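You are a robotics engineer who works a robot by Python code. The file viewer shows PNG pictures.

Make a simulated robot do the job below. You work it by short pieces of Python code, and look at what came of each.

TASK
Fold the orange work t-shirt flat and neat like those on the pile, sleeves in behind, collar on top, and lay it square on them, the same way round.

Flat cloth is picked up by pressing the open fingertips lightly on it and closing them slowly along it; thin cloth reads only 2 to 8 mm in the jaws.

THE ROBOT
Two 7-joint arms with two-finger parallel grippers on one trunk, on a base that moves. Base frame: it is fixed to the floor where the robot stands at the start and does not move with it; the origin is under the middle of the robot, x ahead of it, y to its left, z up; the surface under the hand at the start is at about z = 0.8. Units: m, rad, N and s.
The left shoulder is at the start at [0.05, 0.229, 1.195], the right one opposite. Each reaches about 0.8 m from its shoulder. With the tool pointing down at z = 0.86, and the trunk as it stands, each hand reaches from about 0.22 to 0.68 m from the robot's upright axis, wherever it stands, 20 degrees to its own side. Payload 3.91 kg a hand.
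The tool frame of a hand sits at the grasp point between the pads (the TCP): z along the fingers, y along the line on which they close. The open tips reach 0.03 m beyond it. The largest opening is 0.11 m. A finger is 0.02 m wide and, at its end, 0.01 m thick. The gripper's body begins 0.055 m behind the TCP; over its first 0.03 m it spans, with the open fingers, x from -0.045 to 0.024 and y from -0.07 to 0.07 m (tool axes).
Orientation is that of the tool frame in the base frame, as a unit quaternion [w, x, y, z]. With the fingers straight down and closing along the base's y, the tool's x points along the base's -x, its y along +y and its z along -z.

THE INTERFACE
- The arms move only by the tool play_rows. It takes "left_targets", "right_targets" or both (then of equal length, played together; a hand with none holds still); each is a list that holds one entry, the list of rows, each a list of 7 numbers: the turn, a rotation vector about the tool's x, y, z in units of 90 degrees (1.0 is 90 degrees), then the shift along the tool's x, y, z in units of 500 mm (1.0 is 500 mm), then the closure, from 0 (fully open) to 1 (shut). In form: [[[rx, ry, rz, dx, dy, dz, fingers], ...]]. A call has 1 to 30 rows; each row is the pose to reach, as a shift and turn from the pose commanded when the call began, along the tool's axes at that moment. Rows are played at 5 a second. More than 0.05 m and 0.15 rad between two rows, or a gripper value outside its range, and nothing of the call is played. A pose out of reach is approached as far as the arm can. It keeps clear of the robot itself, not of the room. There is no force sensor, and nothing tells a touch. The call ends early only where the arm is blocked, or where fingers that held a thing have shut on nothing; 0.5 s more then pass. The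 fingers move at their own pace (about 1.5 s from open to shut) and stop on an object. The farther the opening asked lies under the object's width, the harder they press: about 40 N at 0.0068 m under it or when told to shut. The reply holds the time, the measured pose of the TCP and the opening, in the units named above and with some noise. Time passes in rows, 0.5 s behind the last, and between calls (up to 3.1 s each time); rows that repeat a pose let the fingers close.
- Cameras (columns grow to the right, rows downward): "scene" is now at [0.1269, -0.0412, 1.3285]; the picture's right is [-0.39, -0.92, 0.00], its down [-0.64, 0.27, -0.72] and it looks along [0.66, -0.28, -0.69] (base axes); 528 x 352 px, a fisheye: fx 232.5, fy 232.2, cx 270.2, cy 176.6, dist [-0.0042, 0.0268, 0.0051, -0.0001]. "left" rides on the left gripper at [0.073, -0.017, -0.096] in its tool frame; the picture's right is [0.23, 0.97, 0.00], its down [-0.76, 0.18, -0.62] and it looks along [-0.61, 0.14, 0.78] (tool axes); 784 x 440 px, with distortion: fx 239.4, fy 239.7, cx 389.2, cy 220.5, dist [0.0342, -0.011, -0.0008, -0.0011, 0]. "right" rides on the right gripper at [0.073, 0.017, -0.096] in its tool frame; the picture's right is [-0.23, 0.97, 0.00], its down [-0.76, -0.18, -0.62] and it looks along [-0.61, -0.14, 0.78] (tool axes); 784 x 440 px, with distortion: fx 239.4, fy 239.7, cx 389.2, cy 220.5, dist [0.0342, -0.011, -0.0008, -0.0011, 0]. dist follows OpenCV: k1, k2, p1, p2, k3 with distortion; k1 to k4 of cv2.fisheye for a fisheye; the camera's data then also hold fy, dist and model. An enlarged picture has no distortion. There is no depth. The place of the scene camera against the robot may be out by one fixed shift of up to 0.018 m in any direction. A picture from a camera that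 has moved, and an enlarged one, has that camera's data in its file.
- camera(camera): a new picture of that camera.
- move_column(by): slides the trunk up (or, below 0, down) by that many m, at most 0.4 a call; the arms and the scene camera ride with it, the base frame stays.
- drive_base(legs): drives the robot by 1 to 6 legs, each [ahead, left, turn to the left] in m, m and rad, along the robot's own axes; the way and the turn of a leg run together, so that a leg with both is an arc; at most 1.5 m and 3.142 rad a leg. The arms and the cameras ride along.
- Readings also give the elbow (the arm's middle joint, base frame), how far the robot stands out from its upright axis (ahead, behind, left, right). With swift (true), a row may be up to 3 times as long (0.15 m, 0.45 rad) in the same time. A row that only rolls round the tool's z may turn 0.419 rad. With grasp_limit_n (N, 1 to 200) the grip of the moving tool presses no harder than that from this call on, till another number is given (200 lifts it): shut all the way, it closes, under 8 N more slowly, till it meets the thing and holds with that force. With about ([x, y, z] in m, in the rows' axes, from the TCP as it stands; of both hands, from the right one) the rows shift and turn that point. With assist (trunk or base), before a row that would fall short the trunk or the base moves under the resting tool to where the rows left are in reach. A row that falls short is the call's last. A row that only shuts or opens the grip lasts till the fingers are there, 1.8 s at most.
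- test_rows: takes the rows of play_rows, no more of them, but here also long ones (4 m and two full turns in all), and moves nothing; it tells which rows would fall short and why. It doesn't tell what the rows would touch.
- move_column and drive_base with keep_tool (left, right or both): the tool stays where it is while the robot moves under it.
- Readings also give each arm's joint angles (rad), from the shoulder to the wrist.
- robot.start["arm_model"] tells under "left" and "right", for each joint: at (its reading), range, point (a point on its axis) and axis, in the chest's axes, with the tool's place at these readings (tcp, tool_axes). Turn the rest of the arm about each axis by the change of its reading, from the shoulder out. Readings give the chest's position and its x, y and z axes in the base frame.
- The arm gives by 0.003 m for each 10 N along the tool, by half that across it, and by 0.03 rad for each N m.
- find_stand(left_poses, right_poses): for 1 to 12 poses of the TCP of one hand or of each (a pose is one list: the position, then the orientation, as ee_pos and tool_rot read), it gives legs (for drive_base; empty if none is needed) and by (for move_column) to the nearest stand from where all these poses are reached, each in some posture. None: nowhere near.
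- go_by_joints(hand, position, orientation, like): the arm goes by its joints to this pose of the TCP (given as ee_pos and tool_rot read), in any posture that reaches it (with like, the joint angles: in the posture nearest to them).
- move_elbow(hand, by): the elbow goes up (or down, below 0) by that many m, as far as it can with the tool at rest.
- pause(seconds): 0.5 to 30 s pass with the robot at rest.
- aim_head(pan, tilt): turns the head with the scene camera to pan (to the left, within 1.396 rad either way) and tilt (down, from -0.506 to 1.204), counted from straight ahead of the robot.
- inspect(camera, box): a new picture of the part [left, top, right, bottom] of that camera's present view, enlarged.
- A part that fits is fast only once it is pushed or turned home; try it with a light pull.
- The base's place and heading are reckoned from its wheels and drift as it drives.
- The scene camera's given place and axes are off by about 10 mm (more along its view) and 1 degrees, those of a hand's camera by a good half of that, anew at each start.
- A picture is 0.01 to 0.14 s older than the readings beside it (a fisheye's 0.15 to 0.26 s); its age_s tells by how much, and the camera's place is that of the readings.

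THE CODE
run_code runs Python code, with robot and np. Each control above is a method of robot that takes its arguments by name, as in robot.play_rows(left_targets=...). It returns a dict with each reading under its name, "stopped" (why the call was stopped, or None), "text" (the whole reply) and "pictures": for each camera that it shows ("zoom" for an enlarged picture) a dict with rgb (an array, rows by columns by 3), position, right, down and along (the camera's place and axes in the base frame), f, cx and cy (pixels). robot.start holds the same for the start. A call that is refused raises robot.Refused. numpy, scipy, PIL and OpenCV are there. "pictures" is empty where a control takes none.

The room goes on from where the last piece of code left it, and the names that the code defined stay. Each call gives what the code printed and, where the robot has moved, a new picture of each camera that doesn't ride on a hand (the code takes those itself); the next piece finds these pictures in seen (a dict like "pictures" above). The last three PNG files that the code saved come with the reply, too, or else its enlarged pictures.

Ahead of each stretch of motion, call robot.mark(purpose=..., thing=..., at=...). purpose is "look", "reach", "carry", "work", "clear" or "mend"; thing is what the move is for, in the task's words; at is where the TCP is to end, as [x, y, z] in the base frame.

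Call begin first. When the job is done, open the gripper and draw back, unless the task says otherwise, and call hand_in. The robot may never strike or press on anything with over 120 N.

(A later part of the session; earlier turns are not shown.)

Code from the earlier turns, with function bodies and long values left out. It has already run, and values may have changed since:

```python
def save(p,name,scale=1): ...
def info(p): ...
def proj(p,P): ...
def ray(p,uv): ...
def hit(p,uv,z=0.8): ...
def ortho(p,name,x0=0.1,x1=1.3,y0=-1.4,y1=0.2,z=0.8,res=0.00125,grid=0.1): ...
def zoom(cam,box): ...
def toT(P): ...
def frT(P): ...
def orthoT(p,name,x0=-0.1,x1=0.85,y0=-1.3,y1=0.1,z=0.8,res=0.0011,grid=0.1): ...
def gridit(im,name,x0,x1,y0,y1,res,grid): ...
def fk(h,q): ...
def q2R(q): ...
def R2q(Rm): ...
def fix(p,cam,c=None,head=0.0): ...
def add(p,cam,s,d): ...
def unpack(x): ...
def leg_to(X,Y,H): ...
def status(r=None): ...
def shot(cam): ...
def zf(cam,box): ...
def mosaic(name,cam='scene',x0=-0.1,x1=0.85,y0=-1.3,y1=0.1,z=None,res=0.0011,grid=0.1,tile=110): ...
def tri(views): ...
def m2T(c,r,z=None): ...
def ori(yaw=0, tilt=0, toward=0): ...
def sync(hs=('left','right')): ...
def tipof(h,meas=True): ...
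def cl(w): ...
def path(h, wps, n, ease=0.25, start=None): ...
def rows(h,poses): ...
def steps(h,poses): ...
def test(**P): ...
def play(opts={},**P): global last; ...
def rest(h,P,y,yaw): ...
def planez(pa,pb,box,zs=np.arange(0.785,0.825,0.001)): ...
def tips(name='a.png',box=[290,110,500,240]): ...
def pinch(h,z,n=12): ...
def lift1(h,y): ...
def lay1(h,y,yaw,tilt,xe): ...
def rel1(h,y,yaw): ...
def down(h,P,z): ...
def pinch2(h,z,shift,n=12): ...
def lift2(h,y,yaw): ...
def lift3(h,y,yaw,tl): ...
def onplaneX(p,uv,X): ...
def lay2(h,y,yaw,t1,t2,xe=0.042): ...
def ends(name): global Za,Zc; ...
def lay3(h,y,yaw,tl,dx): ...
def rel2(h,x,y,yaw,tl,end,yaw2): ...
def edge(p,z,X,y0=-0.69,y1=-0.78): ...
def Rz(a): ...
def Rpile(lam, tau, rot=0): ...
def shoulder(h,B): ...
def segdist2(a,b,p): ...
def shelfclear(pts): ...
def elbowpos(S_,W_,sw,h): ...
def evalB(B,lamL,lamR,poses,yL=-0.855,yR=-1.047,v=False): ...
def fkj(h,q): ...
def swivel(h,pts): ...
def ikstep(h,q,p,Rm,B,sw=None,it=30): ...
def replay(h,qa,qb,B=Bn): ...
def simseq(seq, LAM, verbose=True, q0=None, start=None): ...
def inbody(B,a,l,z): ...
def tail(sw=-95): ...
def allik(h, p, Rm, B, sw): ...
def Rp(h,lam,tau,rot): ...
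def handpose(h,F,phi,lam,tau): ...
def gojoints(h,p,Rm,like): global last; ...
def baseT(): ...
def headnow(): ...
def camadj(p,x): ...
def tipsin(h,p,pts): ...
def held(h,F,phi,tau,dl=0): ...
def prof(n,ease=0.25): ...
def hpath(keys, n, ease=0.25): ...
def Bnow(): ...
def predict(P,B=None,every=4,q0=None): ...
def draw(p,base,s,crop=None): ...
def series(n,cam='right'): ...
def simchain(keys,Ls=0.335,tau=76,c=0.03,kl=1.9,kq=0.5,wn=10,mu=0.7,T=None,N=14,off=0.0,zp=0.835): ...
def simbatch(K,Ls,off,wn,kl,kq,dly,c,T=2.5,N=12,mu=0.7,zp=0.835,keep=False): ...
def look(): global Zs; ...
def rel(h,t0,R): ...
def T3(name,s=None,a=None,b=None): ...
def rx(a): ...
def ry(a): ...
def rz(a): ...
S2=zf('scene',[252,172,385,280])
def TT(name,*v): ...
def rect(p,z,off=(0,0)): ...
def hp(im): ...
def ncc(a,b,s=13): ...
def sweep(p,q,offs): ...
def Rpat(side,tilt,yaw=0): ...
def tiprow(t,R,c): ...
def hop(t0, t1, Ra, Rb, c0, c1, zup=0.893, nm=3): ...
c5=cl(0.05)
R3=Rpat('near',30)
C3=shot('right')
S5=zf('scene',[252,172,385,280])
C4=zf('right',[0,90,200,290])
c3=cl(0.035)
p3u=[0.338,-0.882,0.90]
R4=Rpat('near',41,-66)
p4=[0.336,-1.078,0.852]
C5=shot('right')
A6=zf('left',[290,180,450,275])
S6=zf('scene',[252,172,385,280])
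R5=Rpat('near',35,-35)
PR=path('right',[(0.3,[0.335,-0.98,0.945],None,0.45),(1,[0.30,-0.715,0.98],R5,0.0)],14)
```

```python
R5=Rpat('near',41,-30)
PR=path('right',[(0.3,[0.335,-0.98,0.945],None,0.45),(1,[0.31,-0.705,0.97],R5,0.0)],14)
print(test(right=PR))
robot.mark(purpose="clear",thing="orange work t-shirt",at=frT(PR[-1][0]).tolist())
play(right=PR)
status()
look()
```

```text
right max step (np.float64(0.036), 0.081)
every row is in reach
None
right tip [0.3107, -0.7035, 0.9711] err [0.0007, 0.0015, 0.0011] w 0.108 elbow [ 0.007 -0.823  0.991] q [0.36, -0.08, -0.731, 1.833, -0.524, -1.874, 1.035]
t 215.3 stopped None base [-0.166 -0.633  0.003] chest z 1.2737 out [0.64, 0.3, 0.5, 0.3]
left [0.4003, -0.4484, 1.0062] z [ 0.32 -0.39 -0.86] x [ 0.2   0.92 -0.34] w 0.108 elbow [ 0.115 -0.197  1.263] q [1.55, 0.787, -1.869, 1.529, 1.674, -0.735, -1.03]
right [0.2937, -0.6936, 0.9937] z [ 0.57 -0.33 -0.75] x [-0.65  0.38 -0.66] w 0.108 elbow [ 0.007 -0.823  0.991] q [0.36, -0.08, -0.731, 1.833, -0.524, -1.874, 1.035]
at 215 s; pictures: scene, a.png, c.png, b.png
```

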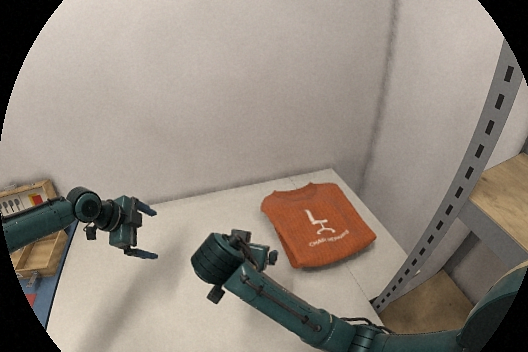

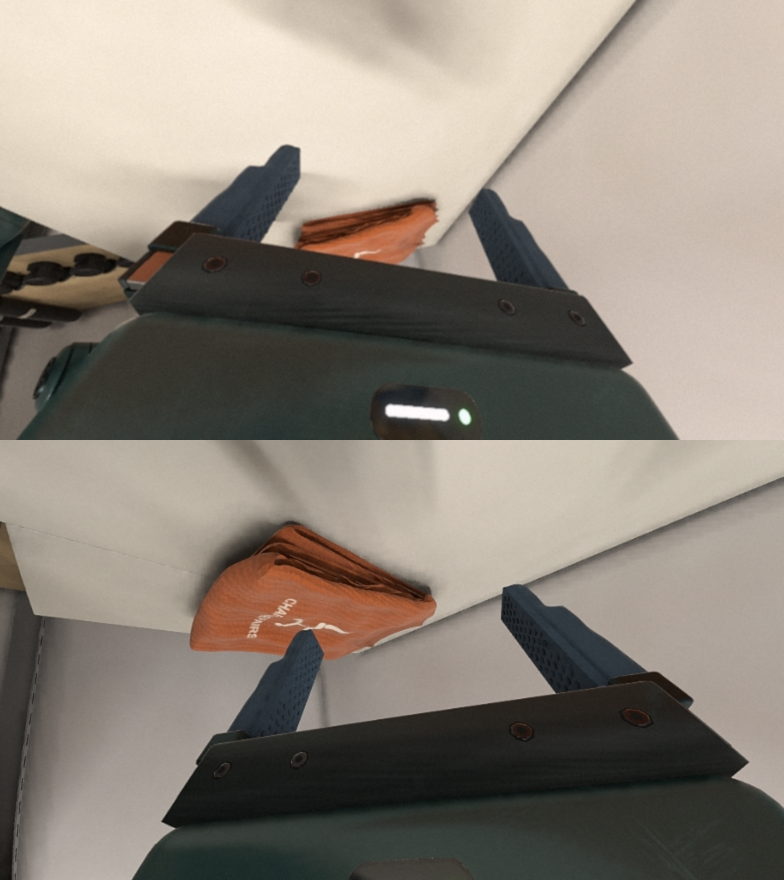

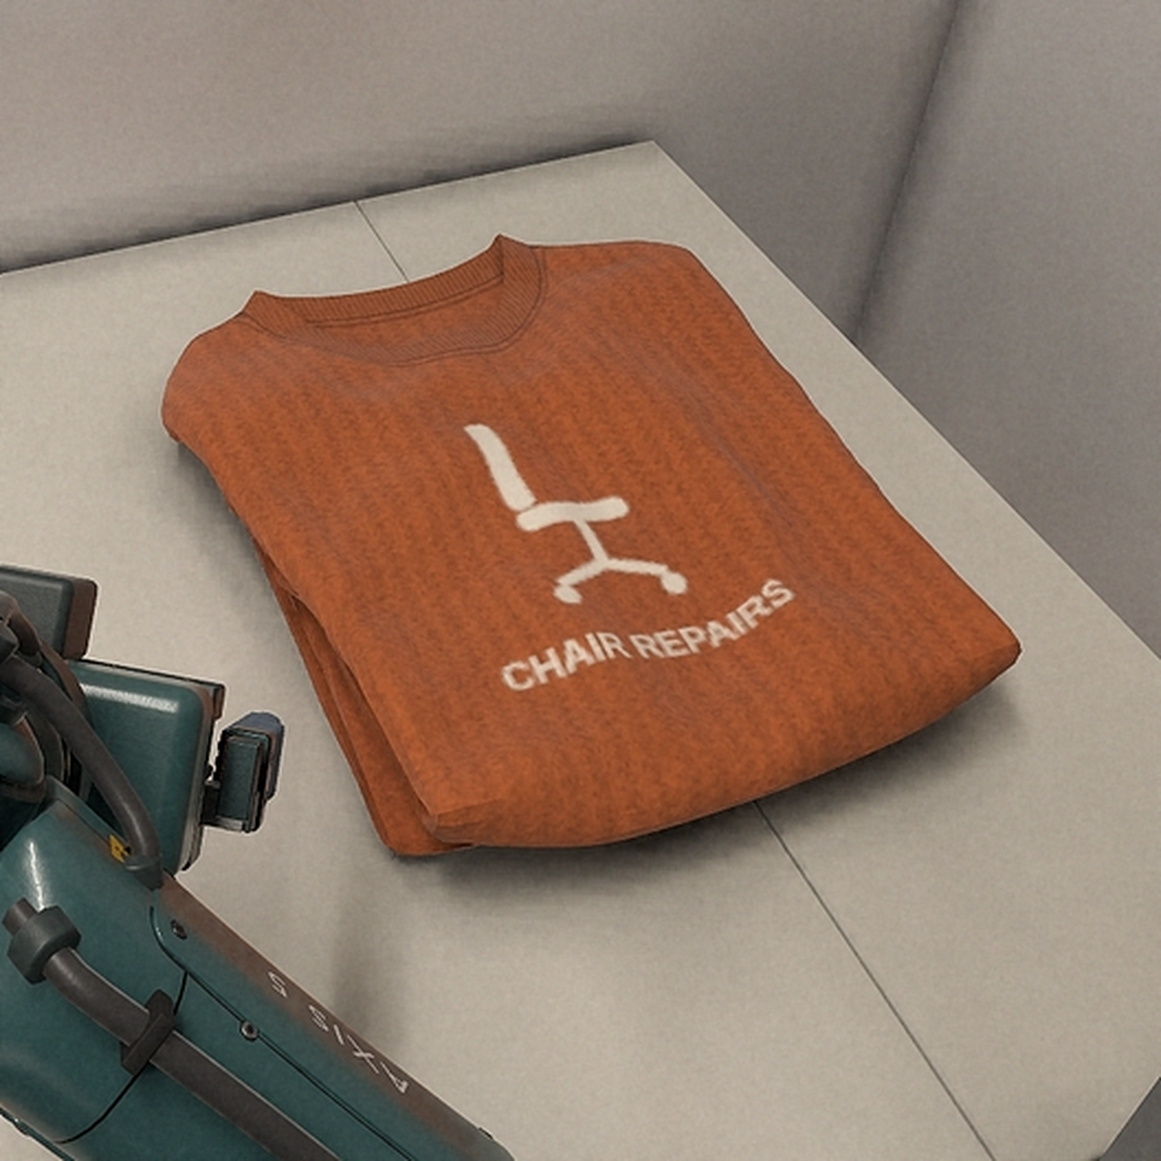

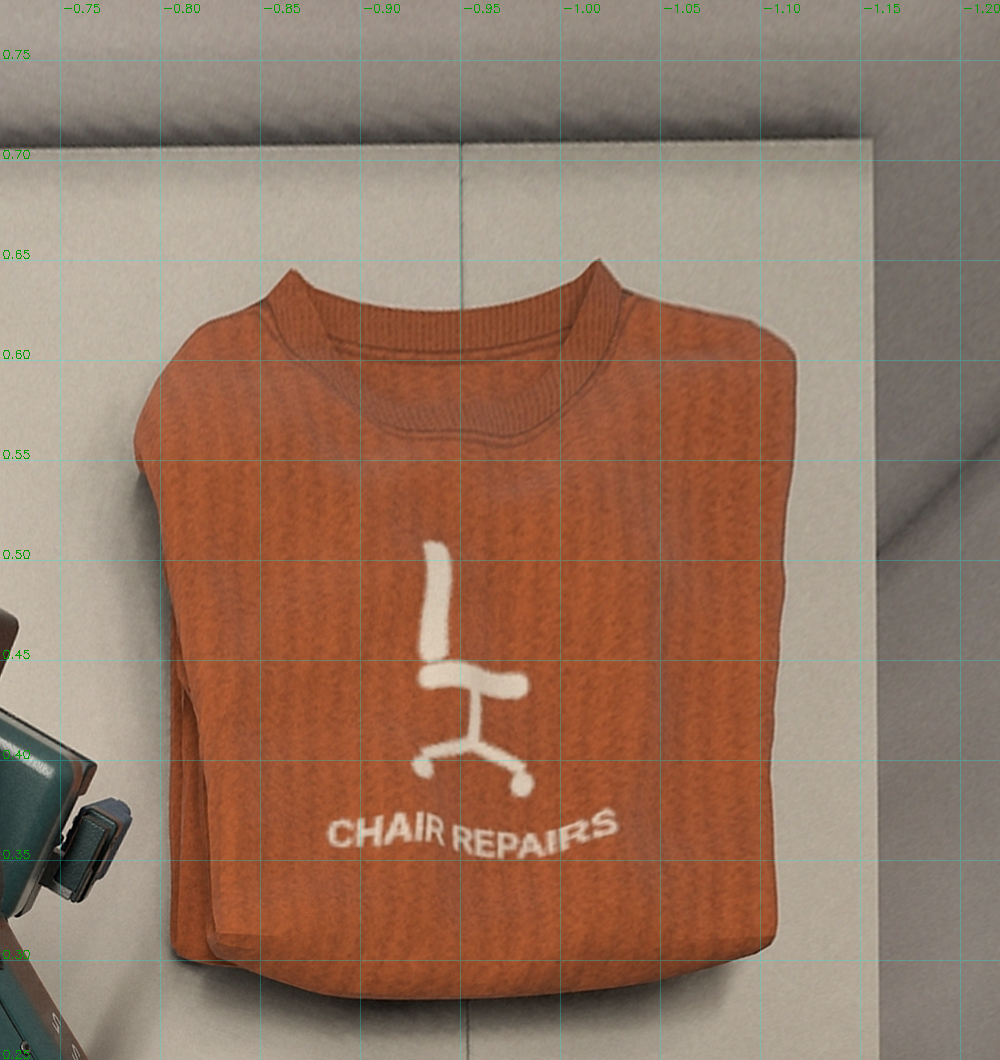

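```python
D=zf('right',[180,70,450,230]); save(D,'a.png',1.8)
S7=zf('scene',[252,172,385,280]); save(S7,'c.png',2.0)
A7=zf('left',[290,180,450,275])
TT('chair back top',(S7,(377,363),2.0),(A7,(797,585),1.8))
TT('seat L',(S7,(428,455),2.0),(A7,(598,612),1.8))
TT('collar L',(S7,(163,224),2.0),(A7,(1289,342),1.8))
TT('collar R',(S7,(410,166),2.0),(A7,(1165,529),1.8))
m=(slice(80,150),slice(60,300))
print('change since last look',np.abs(S7['rgb'][m].astype(float)-S6['rgb'][m]).mean())
```

```text
chair back top (array([ 0.492, -0.925,  0.869]), [2.2, 3.8])
seat L (array([ 0.432, -0.923,  0.865]), [4.0, 6.6])
collar L (array([ 0.65 , -0.868,  0.847]), [2.1, 4.3])
collar R (array([ 0.656, -1.024,  0.847]), [2.4, 4.3])
change since last look 2.5592261904761906
at 215 s; pictures: a.png, c.png
```

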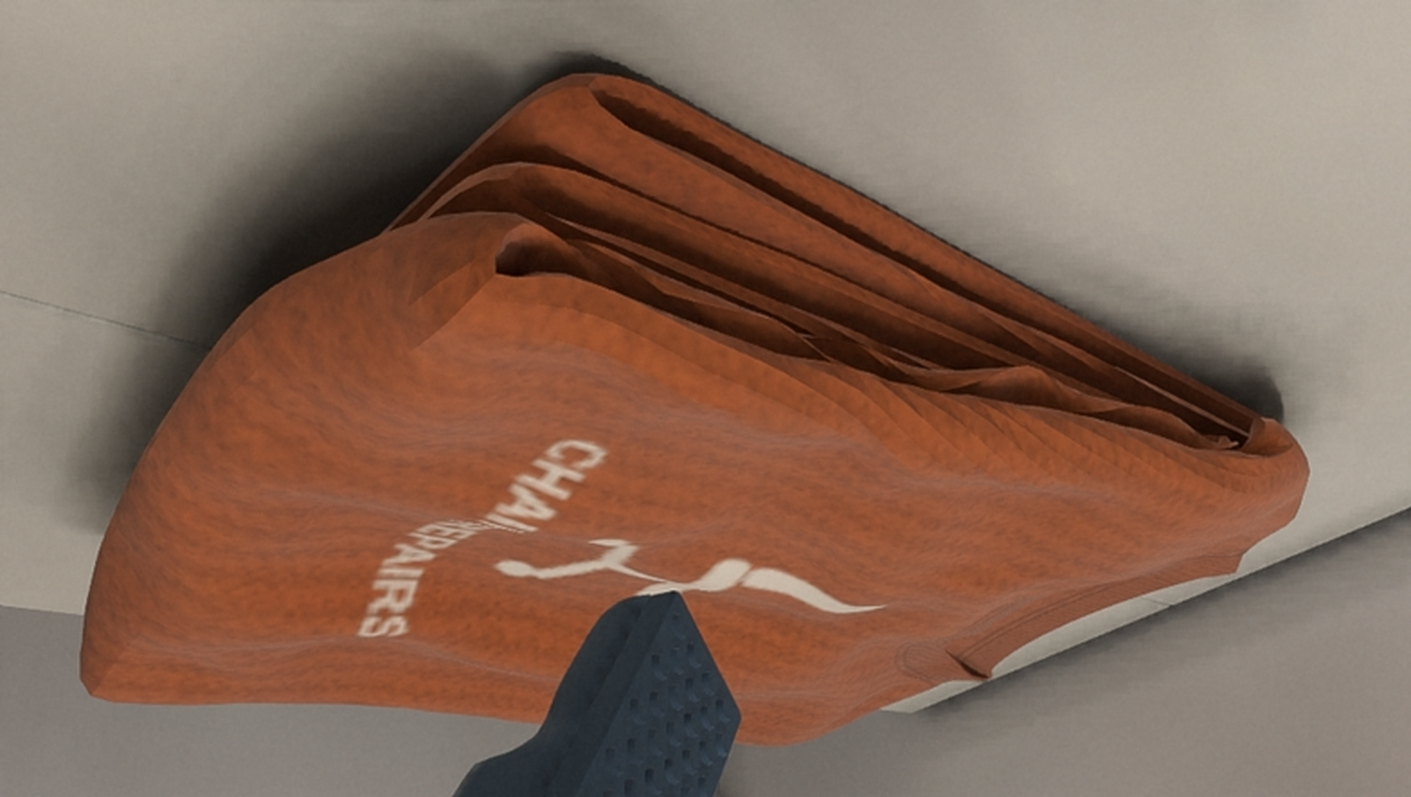

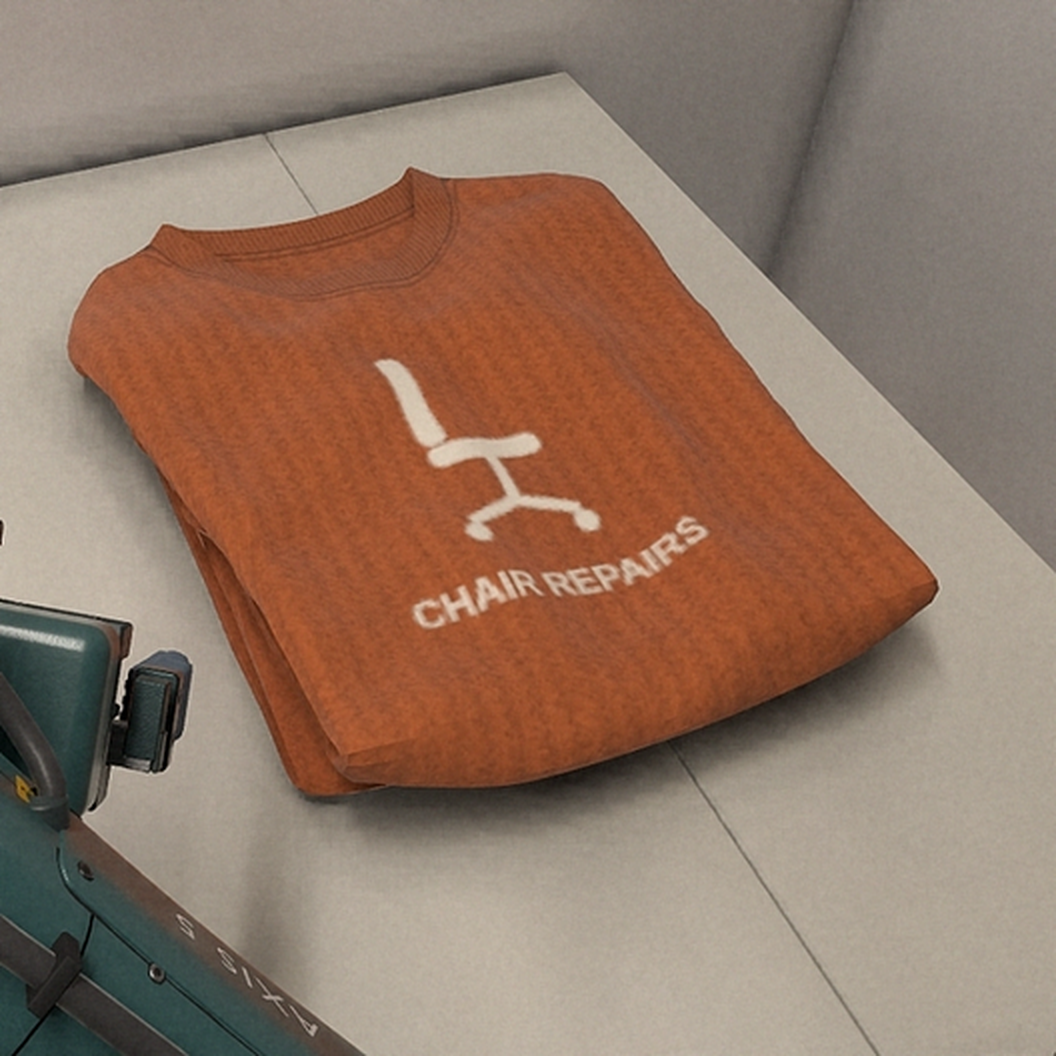

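Request:
hand_in()

```text
Handed in.
```

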